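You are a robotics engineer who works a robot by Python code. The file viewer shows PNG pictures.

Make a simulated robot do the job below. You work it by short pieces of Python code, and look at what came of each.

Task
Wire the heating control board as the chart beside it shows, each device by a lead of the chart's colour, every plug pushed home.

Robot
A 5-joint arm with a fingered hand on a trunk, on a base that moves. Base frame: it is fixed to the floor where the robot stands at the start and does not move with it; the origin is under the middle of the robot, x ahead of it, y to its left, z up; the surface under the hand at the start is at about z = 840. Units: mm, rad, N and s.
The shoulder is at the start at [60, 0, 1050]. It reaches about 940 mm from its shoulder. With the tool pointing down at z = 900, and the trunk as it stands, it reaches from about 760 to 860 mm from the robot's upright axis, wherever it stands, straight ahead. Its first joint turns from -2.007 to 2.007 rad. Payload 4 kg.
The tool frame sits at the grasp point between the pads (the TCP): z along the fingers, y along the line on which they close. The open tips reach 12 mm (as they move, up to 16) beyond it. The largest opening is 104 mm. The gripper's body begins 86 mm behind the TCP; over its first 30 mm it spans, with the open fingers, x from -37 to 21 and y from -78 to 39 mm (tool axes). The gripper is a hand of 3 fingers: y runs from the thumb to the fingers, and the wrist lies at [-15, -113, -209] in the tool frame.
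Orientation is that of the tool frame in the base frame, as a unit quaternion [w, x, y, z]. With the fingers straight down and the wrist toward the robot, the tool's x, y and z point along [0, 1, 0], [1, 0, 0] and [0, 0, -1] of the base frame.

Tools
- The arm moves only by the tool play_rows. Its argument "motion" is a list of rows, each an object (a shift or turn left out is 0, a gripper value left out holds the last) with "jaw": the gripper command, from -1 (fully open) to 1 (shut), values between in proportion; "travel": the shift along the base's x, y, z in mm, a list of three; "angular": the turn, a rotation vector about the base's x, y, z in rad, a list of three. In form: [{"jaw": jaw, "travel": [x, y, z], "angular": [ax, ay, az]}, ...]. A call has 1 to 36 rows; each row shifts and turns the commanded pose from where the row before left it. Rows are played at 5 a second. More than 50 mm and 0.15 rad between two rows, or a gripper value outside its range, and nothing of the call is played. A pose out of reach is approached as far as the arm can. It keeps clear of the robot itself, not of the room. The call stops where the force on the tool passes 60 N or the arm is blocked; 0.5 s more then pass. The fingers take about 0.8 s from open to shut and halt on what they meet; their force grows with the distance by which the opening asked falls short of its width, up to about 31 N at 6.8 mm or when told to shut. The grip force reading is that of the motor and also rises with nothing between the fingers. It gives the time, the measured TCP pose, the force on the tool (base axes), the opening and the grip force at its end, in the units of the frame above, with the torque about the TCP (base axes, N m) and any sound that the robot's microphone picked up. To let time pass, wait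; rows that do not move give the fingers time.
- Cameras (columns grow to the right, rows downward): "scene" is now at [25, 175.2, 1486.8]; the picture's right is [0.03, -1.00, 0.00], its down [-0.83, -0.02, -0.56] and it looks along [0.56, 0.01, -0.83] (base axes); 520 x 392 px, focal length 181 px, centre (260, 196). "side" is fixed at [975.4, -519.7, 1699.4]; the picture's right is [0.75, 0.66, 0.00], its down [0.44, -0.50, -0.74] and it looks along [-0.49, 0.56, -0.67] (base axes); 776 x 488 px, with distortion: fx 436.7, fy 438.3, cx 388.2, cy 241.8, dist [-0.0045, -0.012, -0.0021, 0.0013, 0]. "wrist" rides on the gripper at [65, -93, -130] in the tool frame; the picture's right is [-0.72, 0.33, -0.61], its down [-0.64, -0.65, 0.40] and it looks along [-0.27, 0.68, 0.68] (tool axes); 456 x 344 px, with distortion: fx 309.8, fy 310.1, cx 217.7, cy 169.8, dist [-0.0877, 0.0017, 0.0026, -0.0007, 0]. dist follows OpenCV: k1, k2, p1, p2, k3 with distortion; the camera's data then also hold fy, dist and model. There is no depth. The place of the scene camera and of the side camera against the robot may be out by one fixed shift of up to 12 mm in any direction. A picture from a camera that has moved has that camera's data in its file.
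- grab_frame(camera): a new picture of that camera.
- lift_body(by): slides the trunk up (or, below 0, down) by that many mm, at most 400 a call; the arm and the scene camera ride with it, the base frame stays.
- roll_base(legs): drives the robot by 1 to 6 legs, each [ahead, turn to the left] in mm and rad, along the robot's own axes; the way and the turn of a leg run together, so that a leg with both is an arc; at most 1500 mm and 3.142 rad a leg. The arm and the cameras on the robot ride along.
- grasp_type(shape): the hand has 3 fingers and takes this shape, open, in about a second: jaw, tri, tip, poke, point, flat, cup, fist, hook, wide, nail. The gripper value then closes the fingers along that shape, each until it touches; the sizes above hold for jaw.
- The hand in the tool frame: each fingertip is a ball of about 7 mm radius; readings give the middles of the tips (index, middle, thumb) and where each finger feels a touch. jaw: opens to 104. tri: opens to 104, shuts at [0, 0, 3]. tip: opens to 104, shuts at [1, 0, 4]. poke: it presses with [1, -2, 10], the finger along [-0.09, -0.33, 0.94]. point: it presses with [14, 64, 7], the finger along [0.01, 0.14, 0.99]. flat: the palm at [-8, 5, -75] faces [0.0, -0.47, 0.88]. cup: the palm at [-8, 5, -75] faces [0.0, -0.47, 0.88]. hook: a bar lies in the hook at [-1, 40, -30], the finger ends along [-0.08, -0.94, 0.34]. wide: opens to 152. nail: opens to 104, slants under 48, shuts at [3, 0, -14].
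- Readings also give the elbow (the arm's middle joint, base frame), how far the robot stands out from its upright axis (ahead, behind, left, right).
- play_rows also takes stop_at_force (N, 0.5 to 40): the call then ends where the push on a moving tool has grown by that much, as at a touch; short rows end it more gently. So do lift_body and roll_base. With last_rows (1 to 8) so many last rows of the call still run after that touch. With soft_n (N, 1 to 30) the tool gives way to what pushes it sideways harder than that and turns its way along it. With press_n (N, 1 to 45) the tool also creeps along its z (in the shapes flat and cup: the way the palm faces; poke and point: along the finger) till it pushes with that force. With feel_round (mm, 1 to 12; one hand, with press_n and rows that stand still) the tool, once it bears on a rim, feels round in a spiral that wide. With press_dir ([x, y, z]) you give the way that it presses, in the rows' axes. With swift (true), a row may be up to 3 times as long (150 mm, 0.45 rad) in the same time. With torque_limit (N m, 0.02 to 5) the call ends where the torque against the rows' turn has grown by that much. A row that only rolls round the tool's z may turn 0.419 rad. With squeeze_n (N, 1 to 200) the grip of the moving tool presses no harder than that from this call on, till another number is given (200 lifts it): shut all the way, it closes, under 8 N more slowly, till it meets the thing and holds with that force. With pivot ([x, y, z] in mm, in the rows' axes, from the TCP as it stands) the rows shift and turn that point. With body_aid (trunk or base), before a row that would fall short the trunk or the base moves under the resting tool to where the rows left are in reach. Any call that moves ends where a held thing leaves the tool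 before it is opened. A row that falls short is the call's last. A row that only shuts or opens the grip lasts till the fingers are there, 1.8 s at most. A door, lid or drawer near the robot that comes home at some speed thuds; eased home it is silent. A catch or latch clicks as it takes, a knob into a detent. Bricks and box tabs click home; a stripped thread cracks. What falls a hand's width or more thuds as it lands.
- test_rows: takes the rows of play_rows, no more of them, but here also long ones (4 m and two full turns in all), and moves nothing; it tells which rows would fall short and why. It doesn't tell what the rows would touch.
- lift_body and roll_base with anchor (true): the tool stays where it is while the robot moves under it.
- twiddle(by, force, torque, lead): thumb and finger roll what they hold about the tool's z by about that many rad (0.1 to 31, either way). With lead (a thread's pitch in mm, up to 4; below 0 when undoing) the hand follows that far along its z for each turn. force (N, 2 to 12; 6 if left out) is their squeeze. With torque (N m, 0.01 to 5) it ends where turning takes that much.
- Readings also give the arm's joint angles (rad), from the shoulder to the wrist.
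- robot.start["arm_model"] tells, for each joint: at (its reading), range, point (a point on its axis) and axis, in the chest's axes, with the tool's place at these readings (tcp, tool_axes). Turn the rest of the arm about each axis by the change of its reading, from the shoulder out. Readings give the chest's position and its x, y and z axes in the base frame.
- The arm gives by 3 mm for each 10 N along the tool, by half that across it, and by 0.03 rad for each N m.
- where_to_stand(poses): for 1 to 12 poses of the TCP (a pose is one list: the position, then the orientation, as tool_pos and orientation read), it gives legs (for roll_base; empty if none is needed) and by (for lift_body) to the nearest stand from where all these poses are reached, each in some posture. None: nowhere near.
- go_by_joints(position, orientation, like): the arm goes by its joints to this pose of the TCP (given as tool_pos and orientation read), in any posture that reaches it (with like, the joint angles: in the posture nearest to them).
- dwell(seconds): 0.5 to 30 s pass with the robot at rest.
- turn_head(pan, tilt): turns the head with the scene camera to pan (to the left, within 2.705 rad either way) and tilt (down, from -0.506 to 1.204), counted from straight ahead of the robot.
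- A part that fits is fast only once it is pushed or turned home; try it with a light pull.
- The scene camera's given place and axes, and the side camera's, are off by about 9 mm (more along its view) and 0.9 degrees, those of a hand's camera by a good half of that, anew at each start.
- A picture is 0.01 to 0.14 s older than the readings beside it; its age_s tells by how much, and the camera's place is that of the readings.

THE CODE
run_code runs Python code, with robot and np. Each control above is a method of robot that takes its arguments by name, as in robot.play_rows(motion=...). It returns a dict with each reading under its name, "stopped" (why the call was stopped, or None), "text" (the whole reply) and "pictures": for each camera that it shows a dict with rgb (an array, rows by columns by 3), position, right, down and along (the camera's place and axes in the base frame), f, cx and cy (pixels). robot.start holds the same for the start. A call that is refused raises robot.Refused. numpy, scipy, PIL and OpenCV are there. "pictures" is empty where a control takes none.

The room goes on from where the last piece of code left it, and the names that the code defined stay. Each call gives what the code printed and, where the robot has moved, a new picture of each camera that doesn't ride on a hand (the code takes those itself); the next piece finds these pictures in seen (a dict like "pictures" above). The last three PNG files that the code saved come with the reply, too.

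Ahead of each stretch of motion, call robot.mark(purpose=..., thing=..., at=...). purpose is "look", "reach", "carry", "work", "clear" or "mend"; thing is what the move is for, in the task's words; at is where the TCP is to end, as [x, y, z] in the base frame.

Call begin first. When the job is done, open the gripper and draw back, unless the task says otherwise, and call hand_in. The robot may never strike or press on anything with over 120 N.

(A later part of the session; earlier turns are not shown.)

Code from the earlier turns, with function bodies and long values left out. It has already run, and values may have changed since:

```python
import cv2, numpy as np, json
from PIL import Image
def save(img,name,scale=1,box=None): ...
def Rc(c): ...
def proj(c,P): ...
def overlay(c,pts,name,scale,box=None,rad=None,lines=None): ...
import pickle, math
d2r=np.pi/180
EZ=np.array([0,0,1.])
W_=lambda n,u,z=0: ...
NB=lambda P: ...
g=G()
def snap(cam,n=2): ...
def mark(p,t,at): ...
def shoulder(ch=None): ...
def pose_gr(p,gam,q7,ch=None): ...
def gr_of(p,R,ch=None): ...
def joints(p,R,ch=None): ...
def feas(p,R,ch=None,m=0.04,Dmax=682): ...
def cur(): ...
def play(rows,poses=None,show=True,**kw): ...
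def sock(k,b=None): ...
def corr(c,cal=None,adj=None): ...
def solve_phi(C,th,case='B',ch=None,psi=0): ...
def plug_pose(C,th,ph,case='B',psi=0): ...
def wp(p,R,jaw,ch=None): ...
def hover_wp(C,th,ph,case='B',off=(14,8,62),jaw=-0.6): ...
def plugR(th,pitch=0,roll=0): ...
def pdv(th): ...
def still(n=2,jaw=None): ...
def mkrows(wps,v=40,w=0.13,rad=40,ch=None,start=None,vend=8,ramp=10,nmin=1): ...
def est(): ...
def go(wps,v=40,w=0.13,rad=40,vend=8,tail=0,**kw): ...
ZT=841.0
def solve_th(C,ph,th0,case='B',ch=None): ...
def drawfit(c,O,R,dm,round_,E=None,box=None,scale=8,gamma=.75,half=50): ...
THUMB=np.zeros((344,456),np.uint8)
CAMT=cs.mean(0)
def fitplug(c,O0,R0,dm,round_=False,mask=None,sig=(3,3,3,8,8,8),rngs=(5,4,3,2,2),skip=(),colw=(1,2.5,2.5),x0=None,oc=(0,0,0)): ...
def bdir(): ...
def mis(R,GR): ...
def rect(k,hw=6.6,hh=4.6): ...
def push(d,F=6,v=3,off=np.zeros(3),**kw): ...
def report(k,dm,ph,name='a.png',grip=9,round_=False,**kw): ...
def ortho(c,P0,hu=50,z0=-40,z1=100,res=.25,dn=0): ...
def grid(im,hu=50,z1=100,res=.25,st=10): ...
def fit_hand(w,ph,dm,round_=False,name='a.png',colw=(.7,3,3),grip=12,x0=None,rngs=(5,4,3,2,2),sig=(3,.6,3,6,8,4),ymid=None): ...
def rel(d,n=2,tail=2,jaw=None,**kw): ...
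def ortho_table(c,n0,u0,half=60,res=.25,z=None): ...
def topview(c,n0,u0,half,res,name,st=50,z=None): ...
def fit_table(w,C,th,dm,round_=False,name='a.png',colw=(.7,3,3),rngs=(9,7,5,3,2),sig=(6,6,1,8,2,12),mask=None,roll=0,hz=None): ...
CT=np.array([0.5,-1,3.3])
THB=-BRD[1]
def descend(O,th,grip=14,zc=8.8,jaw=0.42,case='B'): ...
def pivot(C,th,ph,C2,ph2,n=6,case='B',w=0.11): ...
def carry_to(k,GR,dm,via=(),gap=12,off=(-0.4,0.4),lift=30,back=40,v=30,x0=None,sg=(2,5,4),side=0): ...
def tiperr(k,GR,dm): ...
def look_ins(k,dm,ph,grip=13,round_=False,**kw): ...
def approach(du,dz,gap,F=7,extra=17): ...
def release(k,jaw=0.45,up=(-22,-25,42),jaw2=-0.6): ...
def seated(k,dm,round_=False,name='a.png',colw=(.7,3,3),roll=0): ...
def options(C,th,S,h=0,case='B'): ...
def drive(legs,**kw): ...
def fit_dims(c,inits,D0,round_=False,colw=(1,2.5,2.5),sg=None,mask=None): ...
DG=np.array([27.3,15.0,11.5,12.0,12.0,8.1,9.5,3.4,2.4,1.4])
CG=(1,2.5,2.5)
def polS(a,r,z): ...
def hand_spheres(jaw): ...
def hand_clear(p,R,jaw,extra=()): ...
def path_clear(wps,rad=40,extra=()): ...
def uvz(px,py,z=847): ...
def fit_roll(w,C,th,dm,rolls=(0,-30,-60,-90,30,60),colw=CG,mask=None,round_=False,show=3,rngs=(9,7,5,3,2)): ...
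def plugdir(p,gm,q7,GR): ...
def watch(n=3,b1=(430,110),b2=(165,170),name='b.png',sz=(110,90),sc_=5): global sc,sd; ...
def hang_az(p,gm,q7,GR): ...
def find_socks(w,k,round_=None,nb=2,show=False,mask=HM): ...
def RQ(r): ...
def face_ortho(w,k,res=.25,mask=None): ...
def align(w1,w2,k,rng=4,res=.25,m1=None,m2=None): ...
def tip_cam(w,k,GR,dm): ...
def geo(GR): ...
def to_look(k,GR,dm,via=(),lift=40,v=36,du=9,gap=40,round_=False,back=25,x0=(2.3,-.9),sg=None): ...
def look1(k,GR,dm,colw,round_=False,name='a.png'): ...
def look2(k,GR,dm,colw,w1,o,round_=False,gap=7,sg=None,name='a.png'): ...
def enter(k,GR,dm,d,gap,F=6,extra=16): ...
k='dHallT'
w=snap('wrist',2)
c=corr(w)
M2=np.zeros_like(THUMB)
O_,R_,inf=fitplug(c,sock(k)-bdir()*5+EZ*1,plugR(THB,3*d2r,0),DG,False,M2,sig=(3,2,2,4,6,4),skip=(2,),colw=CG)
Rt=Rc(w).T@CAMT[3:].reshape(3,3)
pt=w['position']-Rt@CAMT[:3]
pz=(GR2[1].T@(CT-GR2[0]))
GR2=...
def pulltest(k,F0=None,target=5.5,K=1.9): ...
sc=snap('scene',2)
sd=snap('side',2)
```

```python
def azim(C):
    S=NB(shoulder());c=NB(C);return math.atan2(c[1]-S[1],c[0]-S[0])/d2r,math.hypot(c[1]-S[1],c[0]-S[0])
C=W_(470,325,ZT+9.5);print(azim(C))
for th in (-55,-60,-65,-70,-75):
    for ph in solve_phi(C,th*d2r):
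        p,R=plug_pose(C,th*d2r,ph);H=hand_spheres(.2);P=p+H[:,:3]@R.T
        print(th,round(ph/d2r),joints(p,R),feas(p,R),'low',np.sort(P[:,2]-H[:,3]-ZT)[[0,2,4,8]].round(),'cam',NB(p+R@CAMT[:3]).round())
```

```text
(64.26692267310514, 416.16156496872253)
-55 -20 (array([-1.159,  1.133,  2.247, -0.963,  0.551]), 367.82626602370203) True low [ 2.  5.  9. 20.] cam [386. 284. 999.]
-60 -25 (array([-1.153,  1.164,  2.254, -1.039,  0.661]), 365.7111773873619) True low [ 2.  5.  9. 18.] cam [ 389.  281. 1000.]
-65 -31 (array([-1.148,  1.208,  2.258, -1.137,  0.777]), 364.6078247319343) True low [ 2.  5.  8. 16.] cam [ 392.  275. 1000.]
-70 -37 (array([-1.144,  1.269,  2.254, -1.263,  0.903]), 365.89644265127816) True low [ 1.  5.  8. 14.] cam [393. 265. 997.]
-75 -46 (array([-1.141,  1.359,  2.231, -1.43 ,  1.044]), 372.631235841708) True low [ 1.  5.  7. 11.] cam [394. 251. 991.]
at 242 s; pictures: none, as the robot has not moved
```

```python
def test(wps,**kw):
    rows,poses=mkrows(wps,start=est(),**kw);r=robot.test_rows(motion=rows[:36]);return r['text']
def leave(nxt,jaw=0.45,up=(-25,-25,50),v=40,rad=60,jaw2=-0.4,vend=5):
    p,R=cur();mark('clear',g.thing,p+W_(*up))
    play([{'jaw':jaw}],show=False)
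    p,R=cur();gm,q7,_=gr_of(p,R);g.cmd=None
    go([(p+W_(-8,0,22),gm,q7,jaw),(p+W_(*up),gm,q7,jaw2)],v=25,rad=15,vend=14 if nxt else 5)
    w=snap('wrist',1)
    return w
w=leave(True);save(w['rgb'],'c.png',1.6)
th=-66*d2r;ph=solve_phi(C,th)[0];h=hover_wp(C,th,ph,jaw=-0.3,off=(10,8,58))
p,R=cur();gm,q7,_=gr_of(p,R)
wps=[(W_(590,400,1080),140*d2r,0.1,-0.3),(h[0]+EZ*50,)+h[1:],h]
print(test(wps,rad=60),NB(h[0]))
mark('reach','grey lead',h[0])
go(wps,v=42,rad=60,vend=5)
w=snap('wrist',2);save(w['rgb'],'b.png',2.2)
O,th_,Rp=fit_roll(w,W_(472,326,0),-110*d2r,DG,rolls=(0,90,45,-45))
```

```text
t 244.0 stop: None | tcp nuz [ 700.   568.2 1098.8] F nuz [-0.4 -0.   0.1] w 70.6 gf 0.0 | base [ 228.   -42.1 1287.7] -6.7 q [-1.117  0.922  1.25   0.209 -0.752]
   >> joints allow a turn about the tool's z of: [0.0, 0.0]
   err nuz [ 1.  -0.4  1.4] rot [ 0.1  -0.09 -0.18]
would fall short: row 13, 14 (row 13: the arm would meet the robot's body; short by 35.0 mm and 0.122 rad; the last pose is in reach with the trunk moved by 100.0 mm; with body_aid the robot looks for a place from which the rows are in reach)
fingertips at the last pose, as now bent (base frame): [[351.0, 488.0, 894.0], [341.0, 430.0, 933.0], [288.0, 426.0, 895.0]] [480.283 284.694 897.262]
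t 246.9 stop: None | tcp nuz [505.7 312.  981.7] F nuz [-0.   0.7 -0.1] w 68.5 gf 0.1 | base [ 227.9  -42.4 1287.8] -6.7 q [-1.066  0.731  2.48  -0.866  0.625]
   >> out of reach, approached as far as the arm can: row 12 (row 12: the arm would meet the robot's body; short by 6.0 mm and 0.017 rad) | joints allow a turn about the tool's z of: [0.0, 0.0]
   err nuz [25.4 27.3 84.4] rot [-5.22 -4.92  6.41]
0 front [463.9 319.8 846.9] th -110.6 roll 1 pitch 0 rms 0.38 n 61 edge 0.86
90 front [463.8 318.9 849. ] th -110.4 roll 89 pitch 4 rms 0.35 n 58 edge 0.93
45 front [467.1 320.  850.7] th -108.5 roll 48 pitch 1 rms 0.47 n 69 edge 0.71
-45 front [463.1 319.1 850.2] th -111.6 roll -70 pitch 2 rms 0.43 n 60 edge 0.84
at 247 s; pictures: scene, side, c.png, b.png, a.png
```

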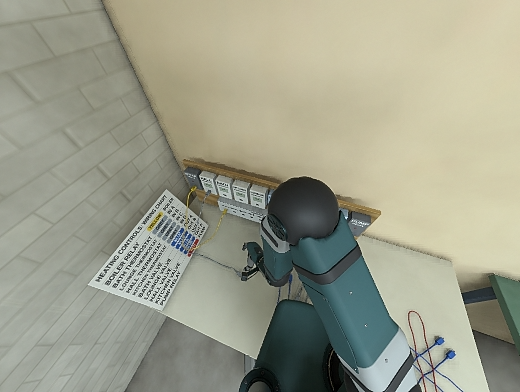

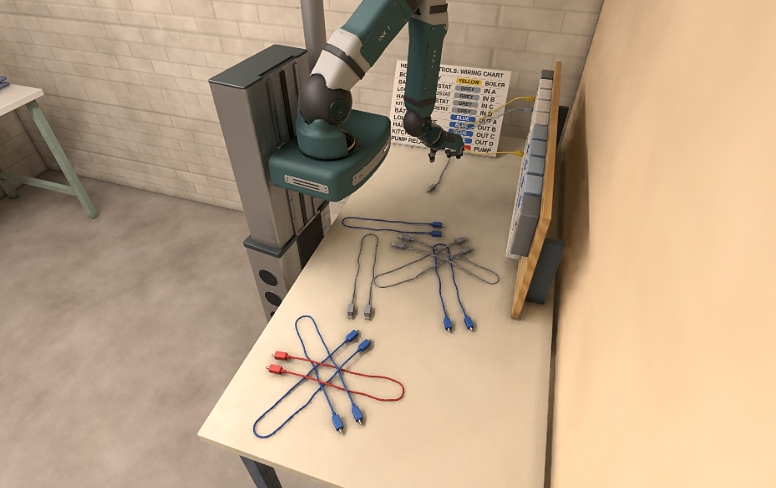

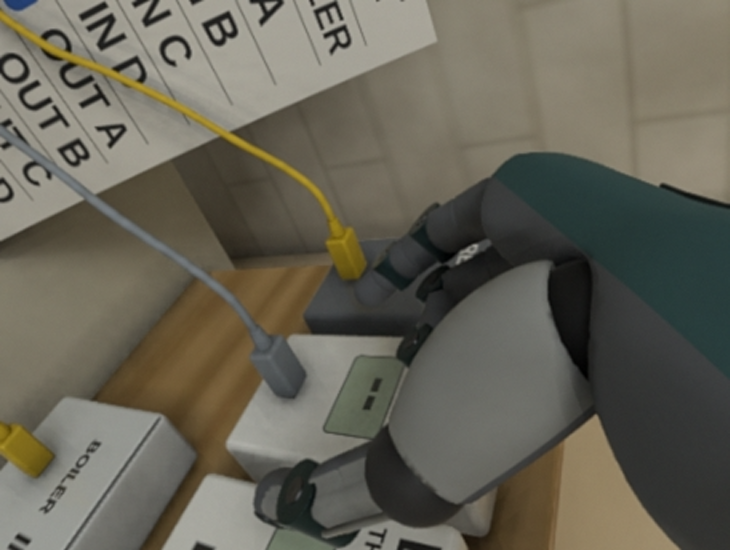

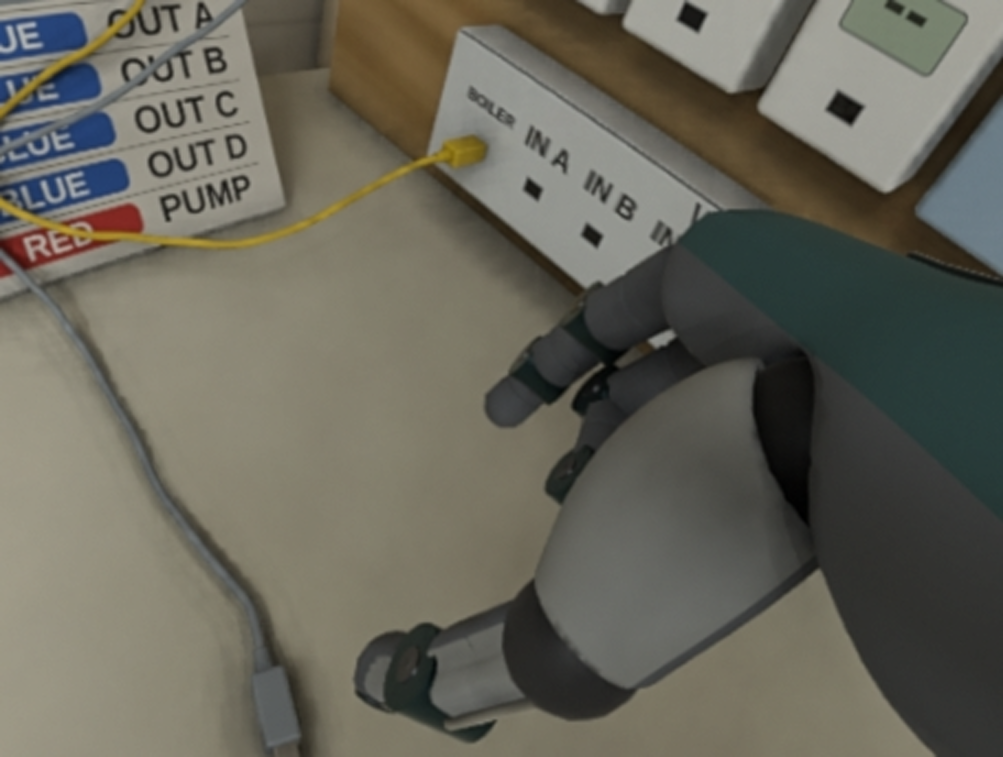

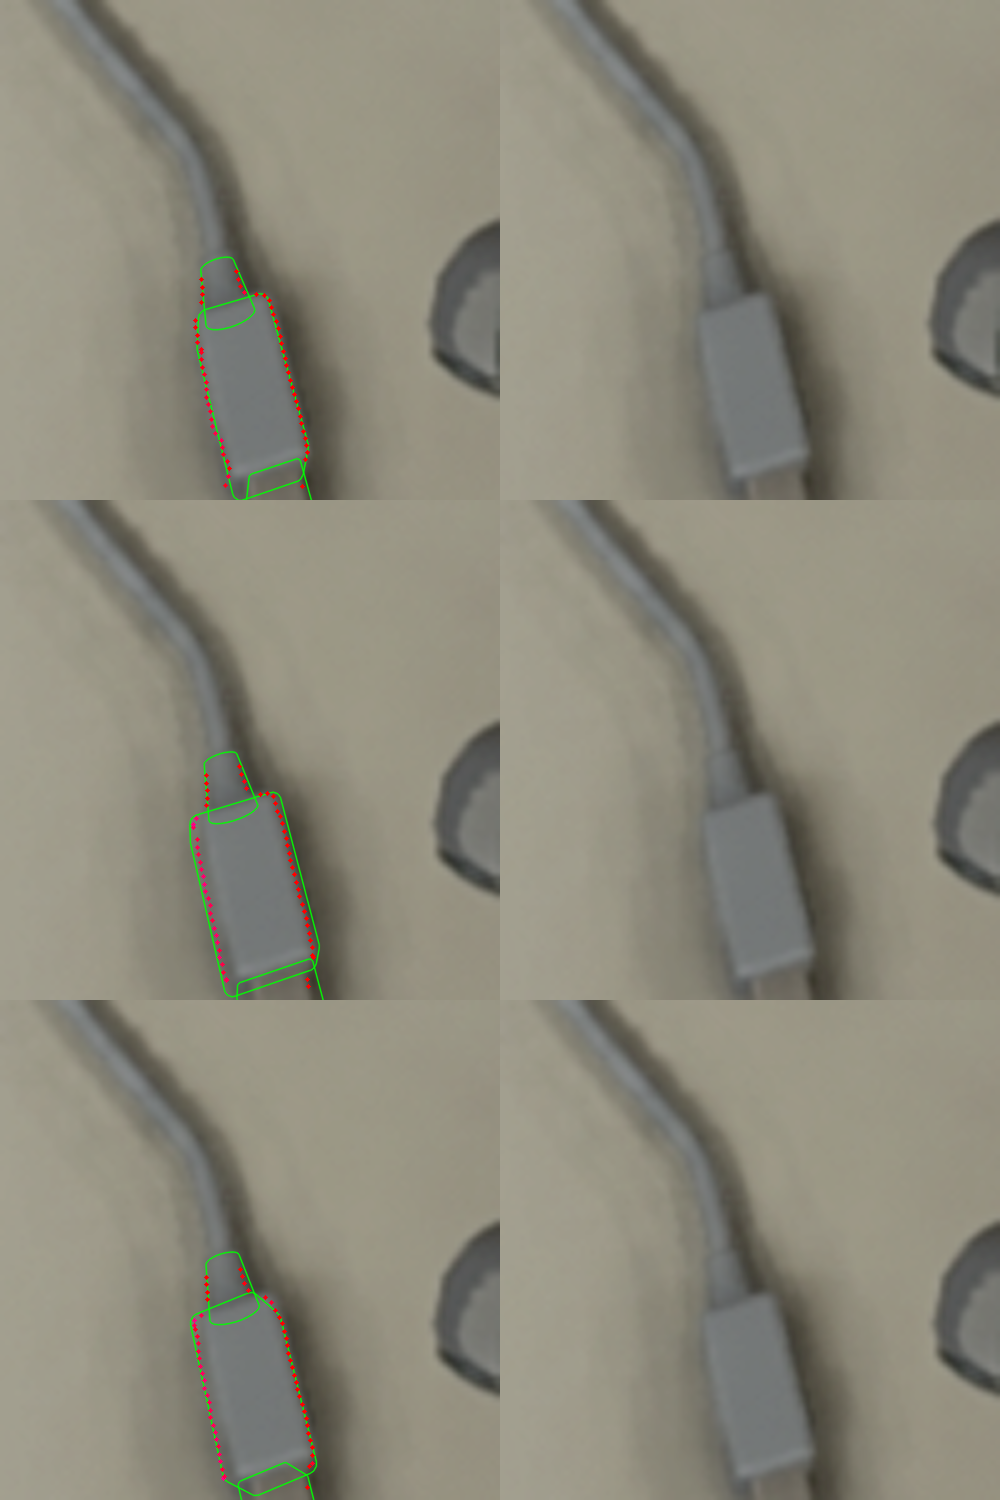

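```python
O=W_(463.8,319,848.5);th_=-110.4*d2r
C=O-14*pdv(th_);C[2]=ZT+9.8;print(NB(C))
for th in (-64,-68,-72):
    ph=solve_phi(C,th*d2r)[0];p,R=plug_pose(C,th*d2r,ph)
    print(th,round(ph/d2r),test([wp(p+EZ*40,R,.2),wp(p,R,.2)]))
```

```text
[468.68  332.122 850.8  ]
-64 -30 every row is in reach
fingertips at the last pose, as now bent (base frame): [[324.0, 548.0, 892.0], [321.0, 493.0, 933.0], [275.0, 481.0, 891.0]]
-68 -35 every row is in reach
fingertips at the last pose, as now bent (base frame): [[326.0, 546.0, 892.0], [322.0, 489.0, 930.0], [272.0, 483.0, 891.0]]
-72 -41 would fall short: row 1, 2, 3, 4, 5 (row 1: the arm would meet the robot's body; short by 15.0 mm and 0.07 rad; another posture of the arm reaches the last pose; with body_aid the robot looks for a place from which the rows are in reach)
fingertips at the last pose, as now bent (base frame): [[328.0, 544.0, 892.0], [323.0, 485.0, 926.0], [270.0, 485.0, 891.0]]
at 247 s; pictures: scene, side
```

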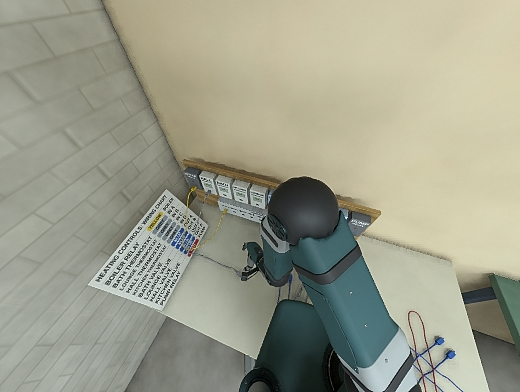

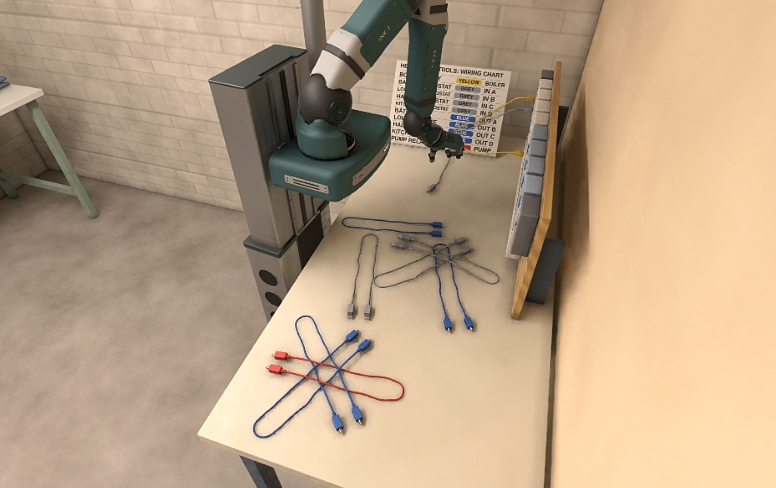

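```python
th=-68*d2r;ph=solve_phi(C,th)[0];p,R=plug_pose(C,th,ph)
mark('reach','grey lead',p);g.cmd=None
r=go([wp(p+EZ*40,R,.2),wp(p,R,.2)],v=26,rad=15,vend=2)
print(g.r['fingertips'],g.r.get('touch'))
if np.linalg.norm(cur()[0]-p)<4:
    play([{'jaw':1}],squeeze_n=3)
    print(g.r['fingertips'],g.r.get('touch'))
    w=snap('wrist',1);save(w['rgb'],'b.png',2.2)
```

```text
t 247.6 stop: None | tcp nuz [505.5 312.2 981.5] F nuz [0.  0.1 0.1] w 39.6 gf 0.1 | base [ 228.   -42.2 1287.8] -6.7 q [-1.066  0.731  2.48  -0.864  0.623]
   >> out of reach, approached as far as the arm can: row 1 (row 1: the arm would meet the robot's body; short by 19.0 mm and 0.035 rad) | joints allow a turn about the tool's z of: [0.0, 0.0]
   err nuz [ 35.  -18.2 128.3] rot [-8.55 -6.41  4.45]
[[1.5, 23.5, 2.7], [-9.5, -4.0, -48.2], [0.1, -23.8, 2.3]] None
at 248 s; pictures: scene, side
```

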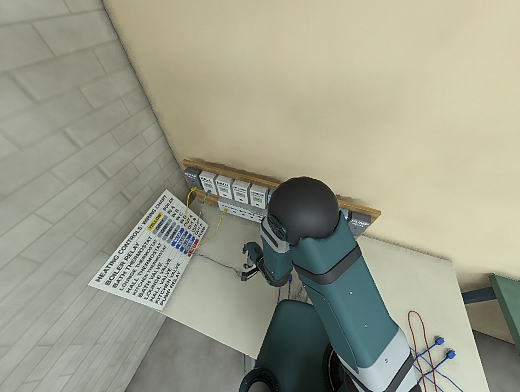

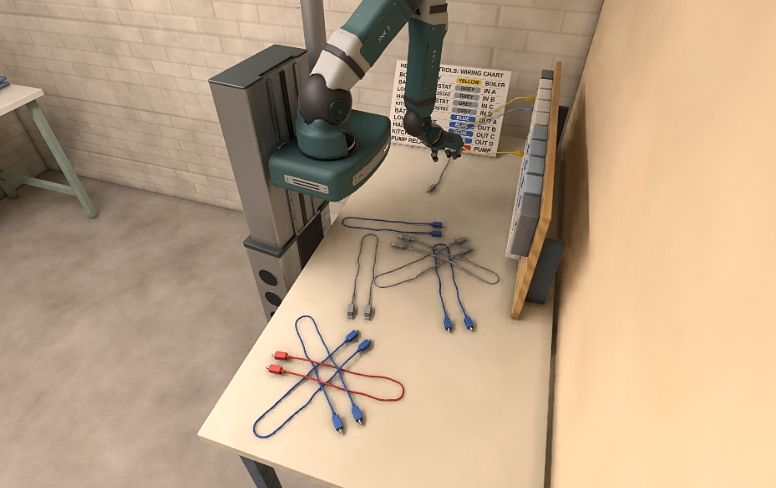

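```python
def go(wps,v=40,w=0.13,rad=40,vend=8,tail=0,check=True,**kw):
    rows,poses=mkrows(wps,v,w,rad,vend=vend,start=est())
    bad=[i for i,(p,R) in enumerate(poses) if not feas(p,R,m=0.01,Dmax=690)]
    if bad: raise Exception('infeasible rows %s of %d %s'%(bad,len(rows),joints(*poses[bad[0]])))
    if check and v>14:
        t=robot.test_rows(motion=rows[:36])['text']
        if 'every row is in reach' not in t: raise Exception(t)
    r=play(rows+still(tail,rows[-1]['jaw']),poses,**kw);g.cmd=None if (r['stopped'] or 'out of reach' in r['text']) else poses[-1]
    return r
g.cmd=None
pc,Rc0=cur();gm,q7,_=gr_of(pc,Rc0)
for out in (10,25):
    wps=[(W_(505,330,935)+W_(.44,.9)*out,gm,q7,.2),wp(p+EZ*32,R,.2),wp(p,R,.2)]
    print(out,test(wps,v=26,rad=15,vend=2)[:200])
```

```text
10 every row is in reach
fingertips at the last pose, as now bent (base frame): [[309.0, 514.0, 850.0], [317.0, 469.0, 886.0], [277.0, 479.0, 850.0]]
25 every row is in reach
fingertips at the last pose, as now bent (base frame): [[309.0, 514.0, 850.0], [317.0, 469.0, 886.0], [277.0, 479.0, 850.0]]
at 248 s; pictures: scene, side
```

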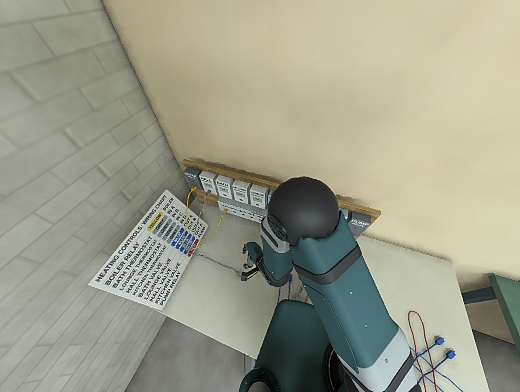

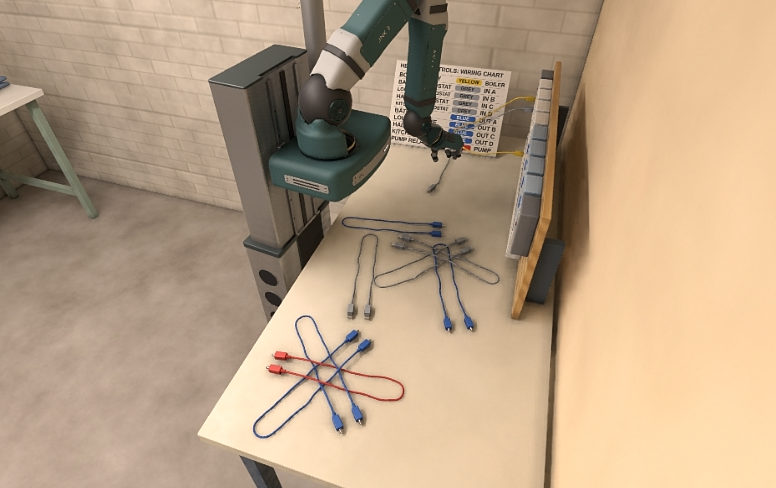

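```python
wps=[(W_(505,330,935)+W_(.44,.9)*10,gm,q7,.2),wp(p+EZ*32,R,.2),wp(p,R,.2)]
mark('reach','grey lead',p)
r=go(wps,v=26,rad=15,vend=2)
print(g.r['fingertips'],g.r.get('touch'))
if np.linalg.norm(cur()[0]-p)<4:
    play([{'jaw':1}],squeeze_n=3)
    print(g.r['fingertips'],g.r.get('touch'))
    w=snap('wrist',1);save(w['rgb'],'b.png',2.2)
```

```text
t 249.3 stop: None | tcp nuz [472.  331.1 851.8] F nuz [0.2 0.5 1.2] w 39.4 gf 0.1 | base [ 227.9  -42.5 1287.9] -6.7 q [-1.15   1.243  2.236 -1.194  0.86 ]
   >> touch: [[-4.7, 30.3, 11.7], -, [-5.5, -30.4, 11.9]] | joints allow a turn about the tool's z of: [0.0, 0.0]
   err nuz [ 1.6  0.7 -1.4] rot [-0.12 -0.07 -0.04]
[[-0.3, 28.2, 4.5], [-8.2, -3.7, -47.5], [1.1, -27.9, 3.6]] [[-4.7, 30.3, 11.7], None, [-5.5, -30.4, 11.9]]
t 250.0 stop: None | tcp nuz [472.  330.7 851.9] F nuz [-0.1 -0.6  3. ] w 22.3 gf 0.1 | base [ 227.9  -42.4 1287.8] -6.7 q [-1.15   1.241  2.238 -1.192  0.859]
   >> mean force: [-0.09, 0.13, 2.44] | touch: [[-4.9, 20.7, 12.2], -, [-5.5, -23.0, 12.0]] | joints allow a turn about the tool's z of: [0.0, 0.0]
[[0.7, 19.0, 5.6], [-8.2, -3.7, -47.5], [1.3, -21.4, 3.8]] [[-4.9, 20.7, 12.2], None, [-5.5, -23.0, 12.0]]
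at 250 s; pictures: scene, side, b.png
```

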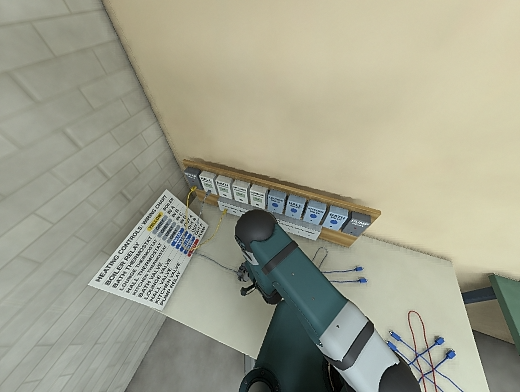

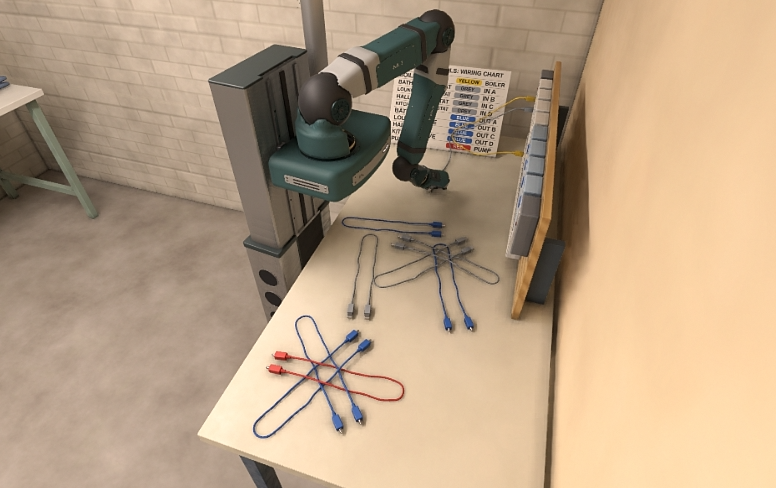

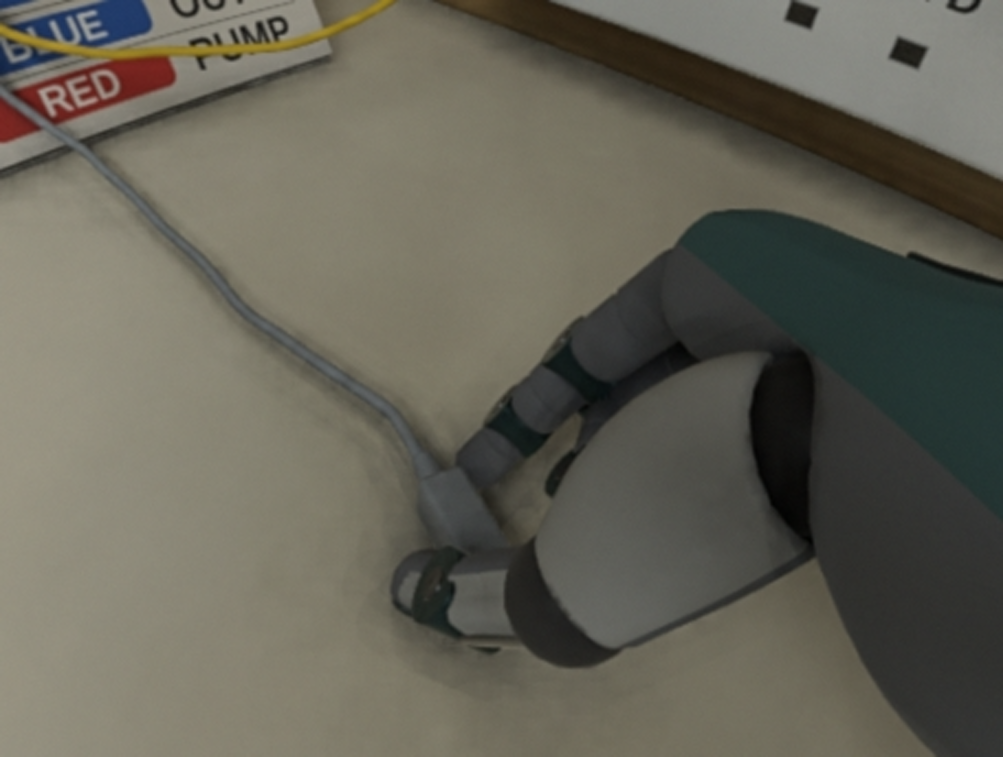

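```python
rel([0,0,3],1,0)
play([{'jaw':1}],squeeze_n=3)
print(g.r['fingertips'],g.r.get('touch'))
w=snap('wrist',1);save(w['rgb'],'b.png',6,(130,160,290,290))
```

```text
t 251.1 stop: None | tcp nuz [471.5 330.1 853.8] F nuz [-0.5 -0.6  0.1] w 7.3 gf 2.9 | base [ 227.9  -42.3 1287.7] -6.7 q [-1.15   1.236  2.243 -1.19   0.859]
   >> touch: [[2.5, 6.1, 5.5], -, [-1.7, -9.0, 1.4]] | joints allow a turn about the tool's z of: [0.0, 0.0]
t 251.4 stop: None | tcp nuz [471.6 330.3 853.8] F nuz [ 0.5 -0.8 -0.5] w 7.3 gf 3.2 | base [ 228.   -42.2 1287.8] -6.7 q [-1.15   1.236  2.241 -1.19   0.859]
   >> mean force: [0.53, 0.03, 0.13] | touch: [[2.0, 5.4, 4.7], -, [-3.3, -8.2, 2.0]] | joints allow a turn about the tool's z of: [0.0, 0.0]
[[0.9, 11.2, 5.3], [-8.6, -2.6, -53.4], [-0.5, -14.4, 2.4]] [[2.0, 5.4, 4.7], None, [-3.3, -8.2, 2.0]]
at 251 s; pictures: scene, side, b.png
```

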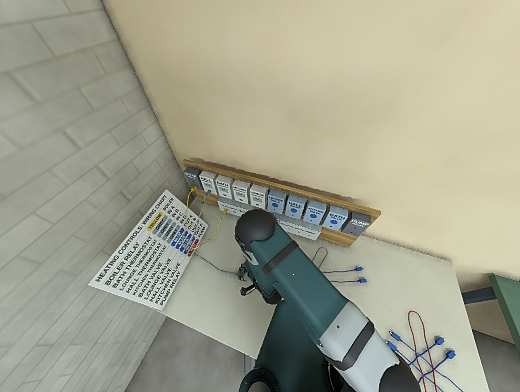

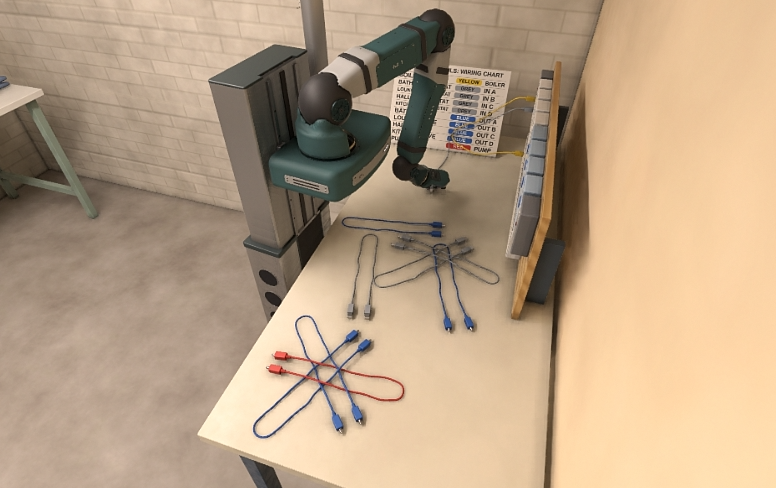

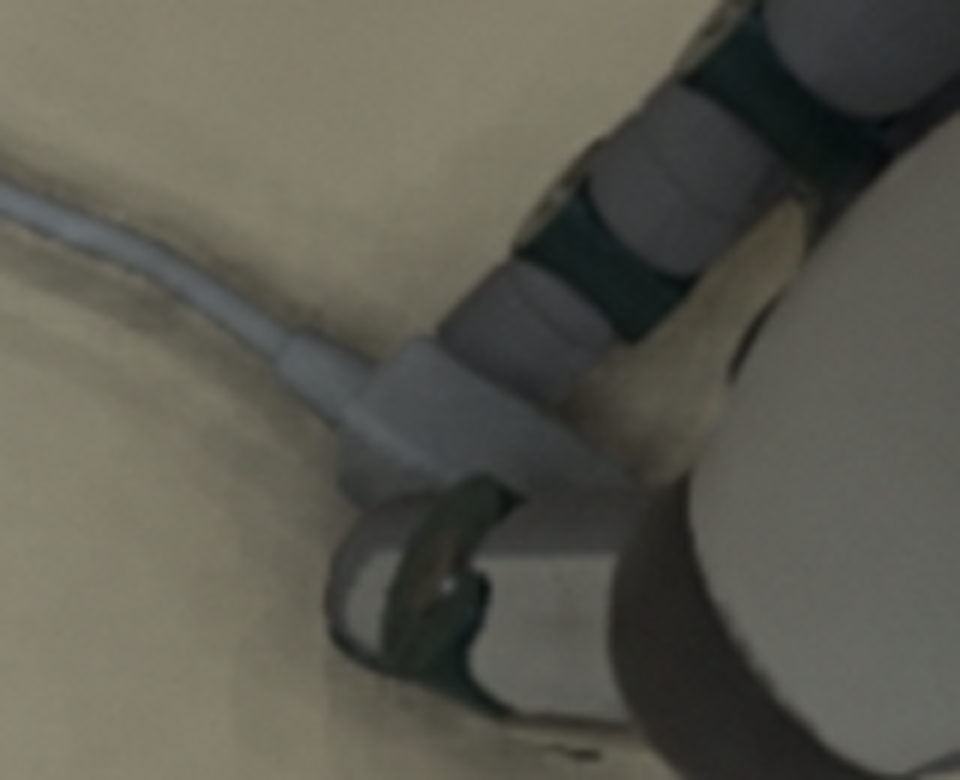

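```python
Cm=W_(540,300,ZT+11.5);C2=W_(620,240,ZT+10.3)
t1=solve_th(Cm,-25*d2r,th);t2=solve_th(C2,-12*d2r,t1);print(t1/d2r,t2/d2r)
mark('mend','grey lead',C2)
go([wp(*plug_pose(Cm,t1,-25*d2r),1),wp(*plug_pose(C2,t2,-12*d2r),1)],v=26,w=0.11,rad=50,vend=4)
print(g.r['fingertips'],g.r.get('touch'))
w=snap('wrist',1);save(w['rgb'],'c.png',2)
play([{'jaw':0.1}])
C,th,ph=C2,t2,-12*d2r
w=snap('wrist',2);save(w['rgb'],'b.png',2)
O,th_,Rp=fit_roll(w,C,th-12*d2r,DG,rolls=(0,90,45,-45))
```

```text
-69.88156993230665 -67.9579050585831
t 253.5 stop: None | tcp nuz [621.3 240.2 854.6] F nuz [ 0.1  0.6 -0.9] w 9.4 gf 3.2 | base [ 228.   -42.2 1287.8] -6.7 q [-0.771  1.087  2.164 -0.782  0.346]
   >> touch: [[2.2, 6.0, 3.7], -, [0.0, -6.8, 2.6]] | joints allow a turn about the tool's z of: [0.0, 0.0]
   err nuz [-0.1  0.9  0.2] rot [ 0.08  0.09 -0.19]
[[1.4, 10.0, 4.0], [-8.6, -2.6, -53.4], [1.0, -14.0, 1.4]] [[2.2, 6.0, 3.7], None, [0.0, -6.8, 2.6]]
t 254.9 stop: None | tcp nuz [621.4 240.1 854.5] F nuz [-0.6 -0.4  0.1] w 47.2 gf 0.1 | base [ 228.   -42.3 1287.8] -6.7 q [-0.771  1.087  2.164 -0.782  0.346]
   >> mean force: [-0.06, 0.1, 0.04] | joints allow a turn about the tool's z of: [0.0, 0.0]
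0 front [617.6 226.9 846.8] th -90.0 roll 5 pitch 0 rms 0.36 n 138 edge 0.65
90 front [616.5 227.1 848.8] th -82.0 roll 89 pitch -11 rms 0.36 n 135 edge 0.67
45 front [615.6 226.6 850.7] th -85.3 roll 47 pitch -5 rms 0.39 n 140 edge 0.67
-45 front [621.2 226.2 850.5] th -93.2 roll -44 pitch 7 rms 0.35 n 124 edge 0.36
at 255 s; pictures: scene, side, c.png, b.png, a.png
```

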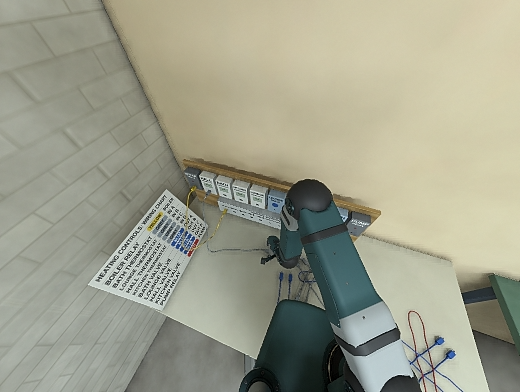

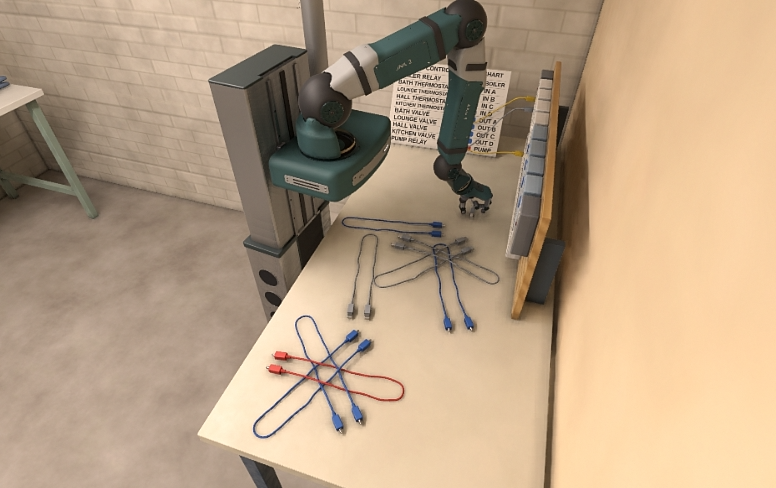

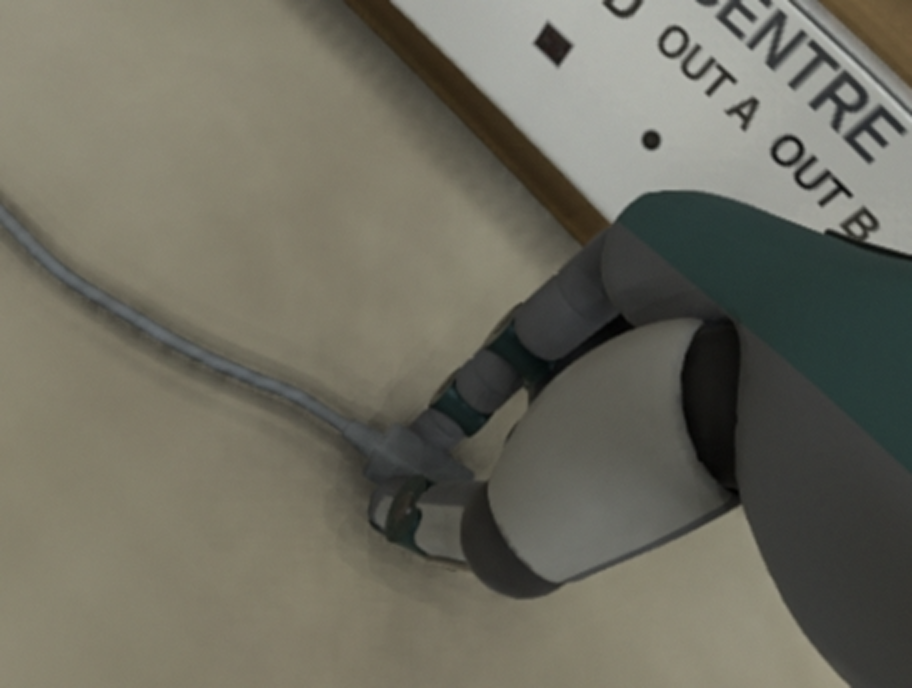

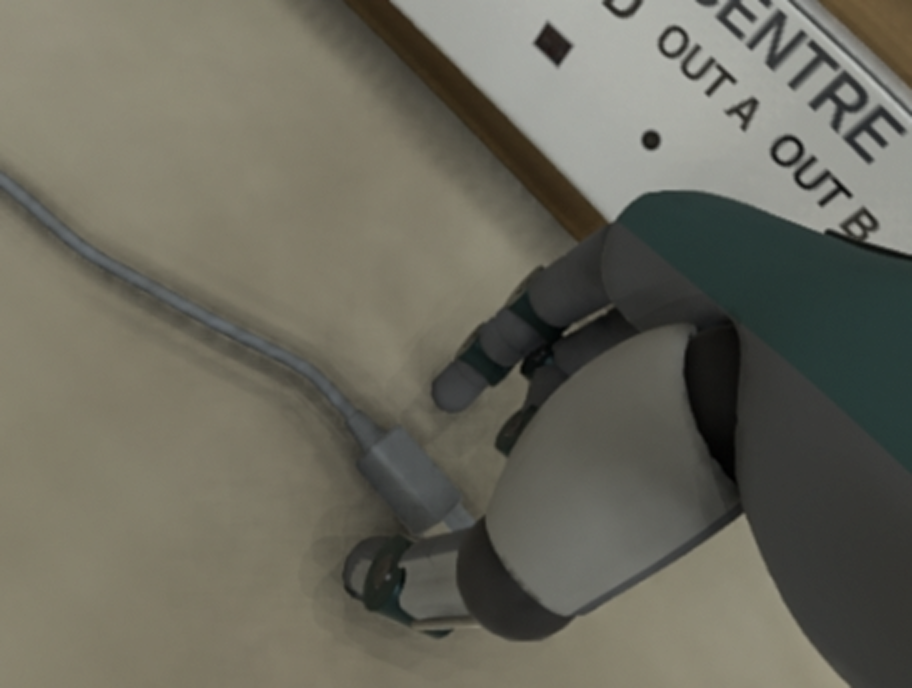

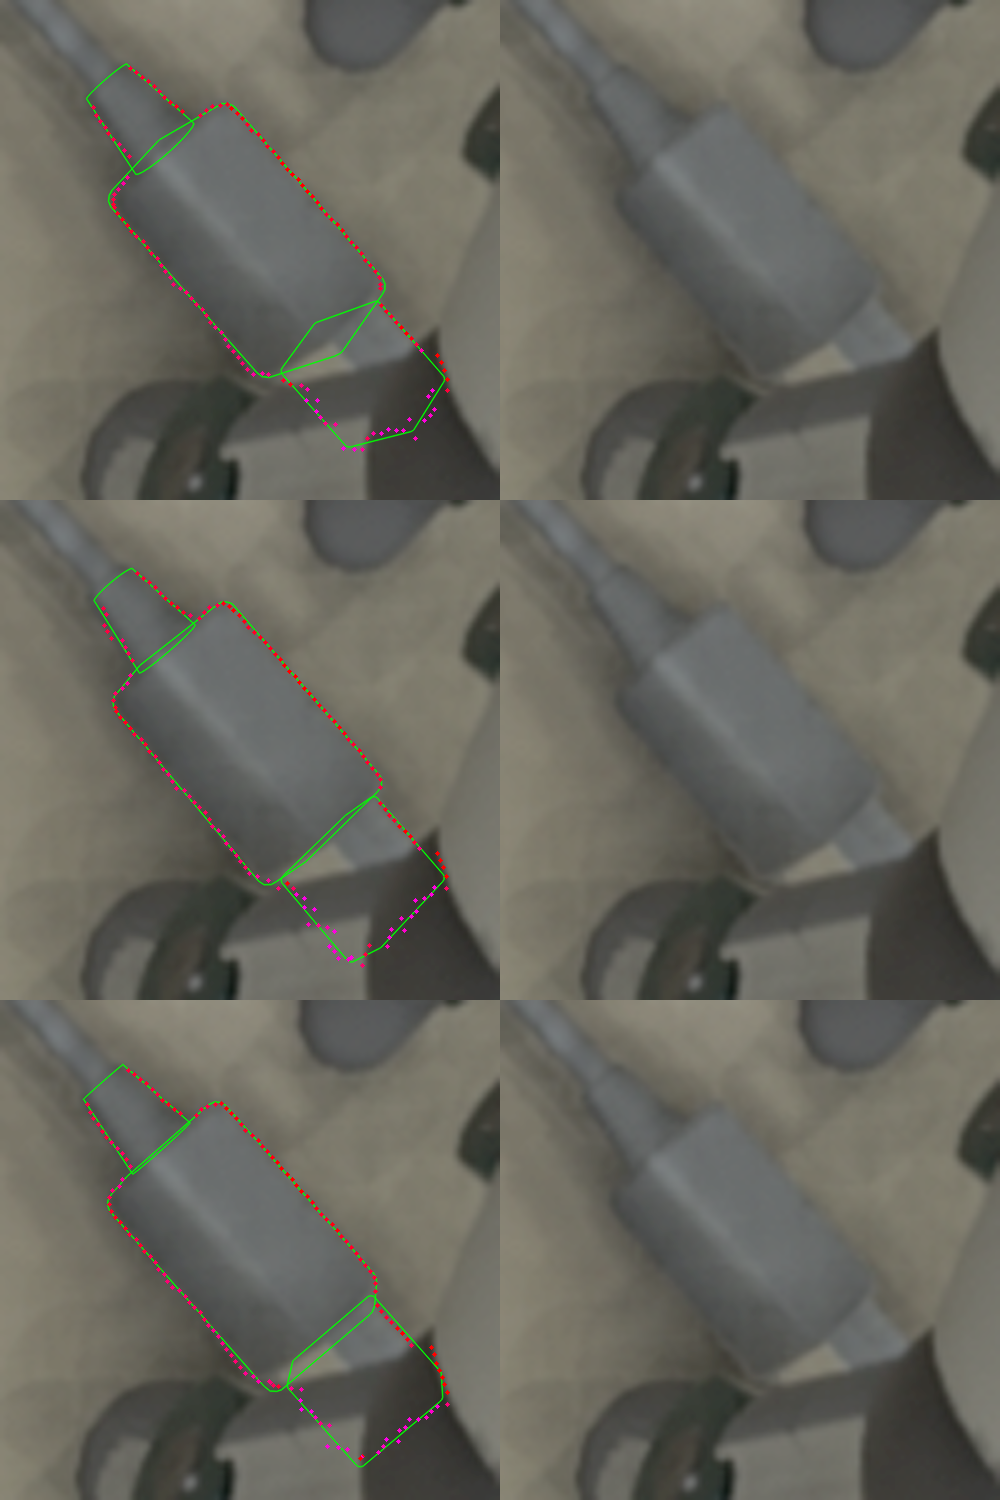

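```python
def boxlines(O,R,dm):
    L=[]
    for (x0,x1,hw,hh) in ((-dm[0],0,dm[1]/2-.4,dm[2]/2-.4),(0,dm[3],dm[4]/2,dm[5]/2)):
        for sy,sz in((1,1),(1,-1),(-1,1),(-1,-1)): L.append([O+R@np.array([x,sy*hw,sz*hh]) for x in (x0,x1)])
    return L
def which_side(w,C,th,dm,mask=None,colw=CG):
    c=corr(w);ims=[];out=[]
    for roll in (0,90):
        O,t,R=fit_table(w,C,th,dm,colw=colw,mask=mask,roll=roll*d2r,hz=(dm[2] if roll==0 else dm[1])/2+.3,sig=(6,6,.5,.5,.5,12) if roll==0 else (6,.5,6,.5,12,.5),name=None)
        uv=proj(c,O-R[:,0]*12)[0].astype(int);box=(max(0,uv[0]-45),max(0,uv[1]-45),min(456,uv[0]+45),min(344,uv[1]+45))
        ims.append(overlay(c,None,None,7,box,lines=boxlines(O,R,dm)));out.append((O,t,R))
    ims.append(overlay(c,None,None,7,box));h=min(i.shape[0] for i in ims)
    im=np.hstack([i[:h] for i in ims]);im=np.clip((im.astype(float)-50)*2.2,0,255).astype(np.uint8);Image.fromarray(im).save('a.png');return out
M2=np.zeros_like(THUMB);M2[268:,170:]=1;M2[255:,232:]=1
res=which_side(w,W_(617,240,0),-87*d2r,DG,M2)
```

```text
plug front [617.4 226.8 846.8] th -90.2 x [-0.5  0.5 -0.2  0.  -0.  -3.2] rms 0.28 n 94
plug front [616.3 226.9 849.1] th -89.1 x [-0.6  0.3  0.9 -0.2 -2.1 -0. ] rms 0.30 n 97
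at 255 s; pictures: a.png
```

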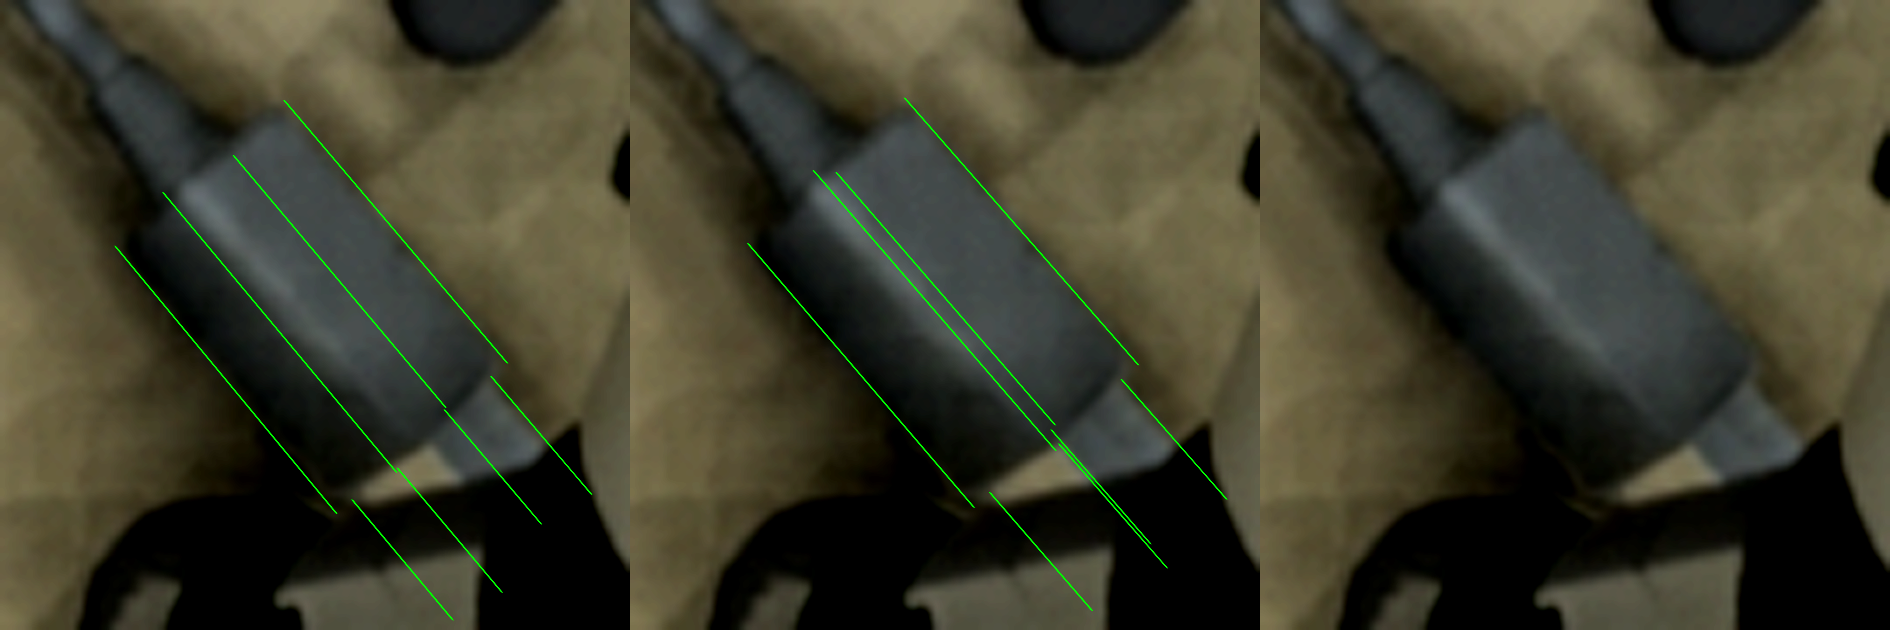

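```python
O,th_,Rp=res[1];Cb=O-13.6*pdv(th_);far=pdv(th_+np.pi/2)
p,R=cur();gm,q7,_=gr_of(p,R);ix=np.array(g.r['fingertips'][0]);print(ix)
ix=np.array([0,ix[1],3.6])
def at_index(P,ix=ix):
    q=P.copy()
    for i in range(4): q=P-pose_gr(q,gm,q7)@ix
    return q
T0=Cb+far*2.3;T0[2]=ZT+9.3+15-0.6
p0=at_index(T0);mark('mend','grey lead',p0)
go([(p+EZ*21,gm,q7,0.1),(p0+EZ*7,gm,q7,0.1),(p0,gm,q7,0.1)],v=12,rad=5,vend=1.5,tail=3)
p,R=cur();print('index',NB(p+R@np.array(g.r['fingertips'][0])),'aim',NB(T0),g.r.get('touch'))
w=snap('wrist',1);save(w['rgb'],'b.png',6,(130,130,290,290))
```

```text
[ 0.2 31.2  4.1]
t 256.8 stop: None | tcp nuz [590.8 228.6 868.7] F nuz [-0.8 -0.2 -0.8] w 47.2 gf 0.0 | base [ 228.   -42.2 1287.8] -6.7 q [-0.794  1.049  2.276 -0.859  0.347]
   >> mean force: [0.03, 0.31, -0.37] | joints allow a turn about the tool's z of: [0.0, 0.0]
   err nuz [0.8 1.  0.4] rot [ 0.15  0.   -0.17]
index [619.068 241.733 864.725] aim [618.368 240.574 864.7  ] None
at 257 s; pictures: scene, side, b.png
```

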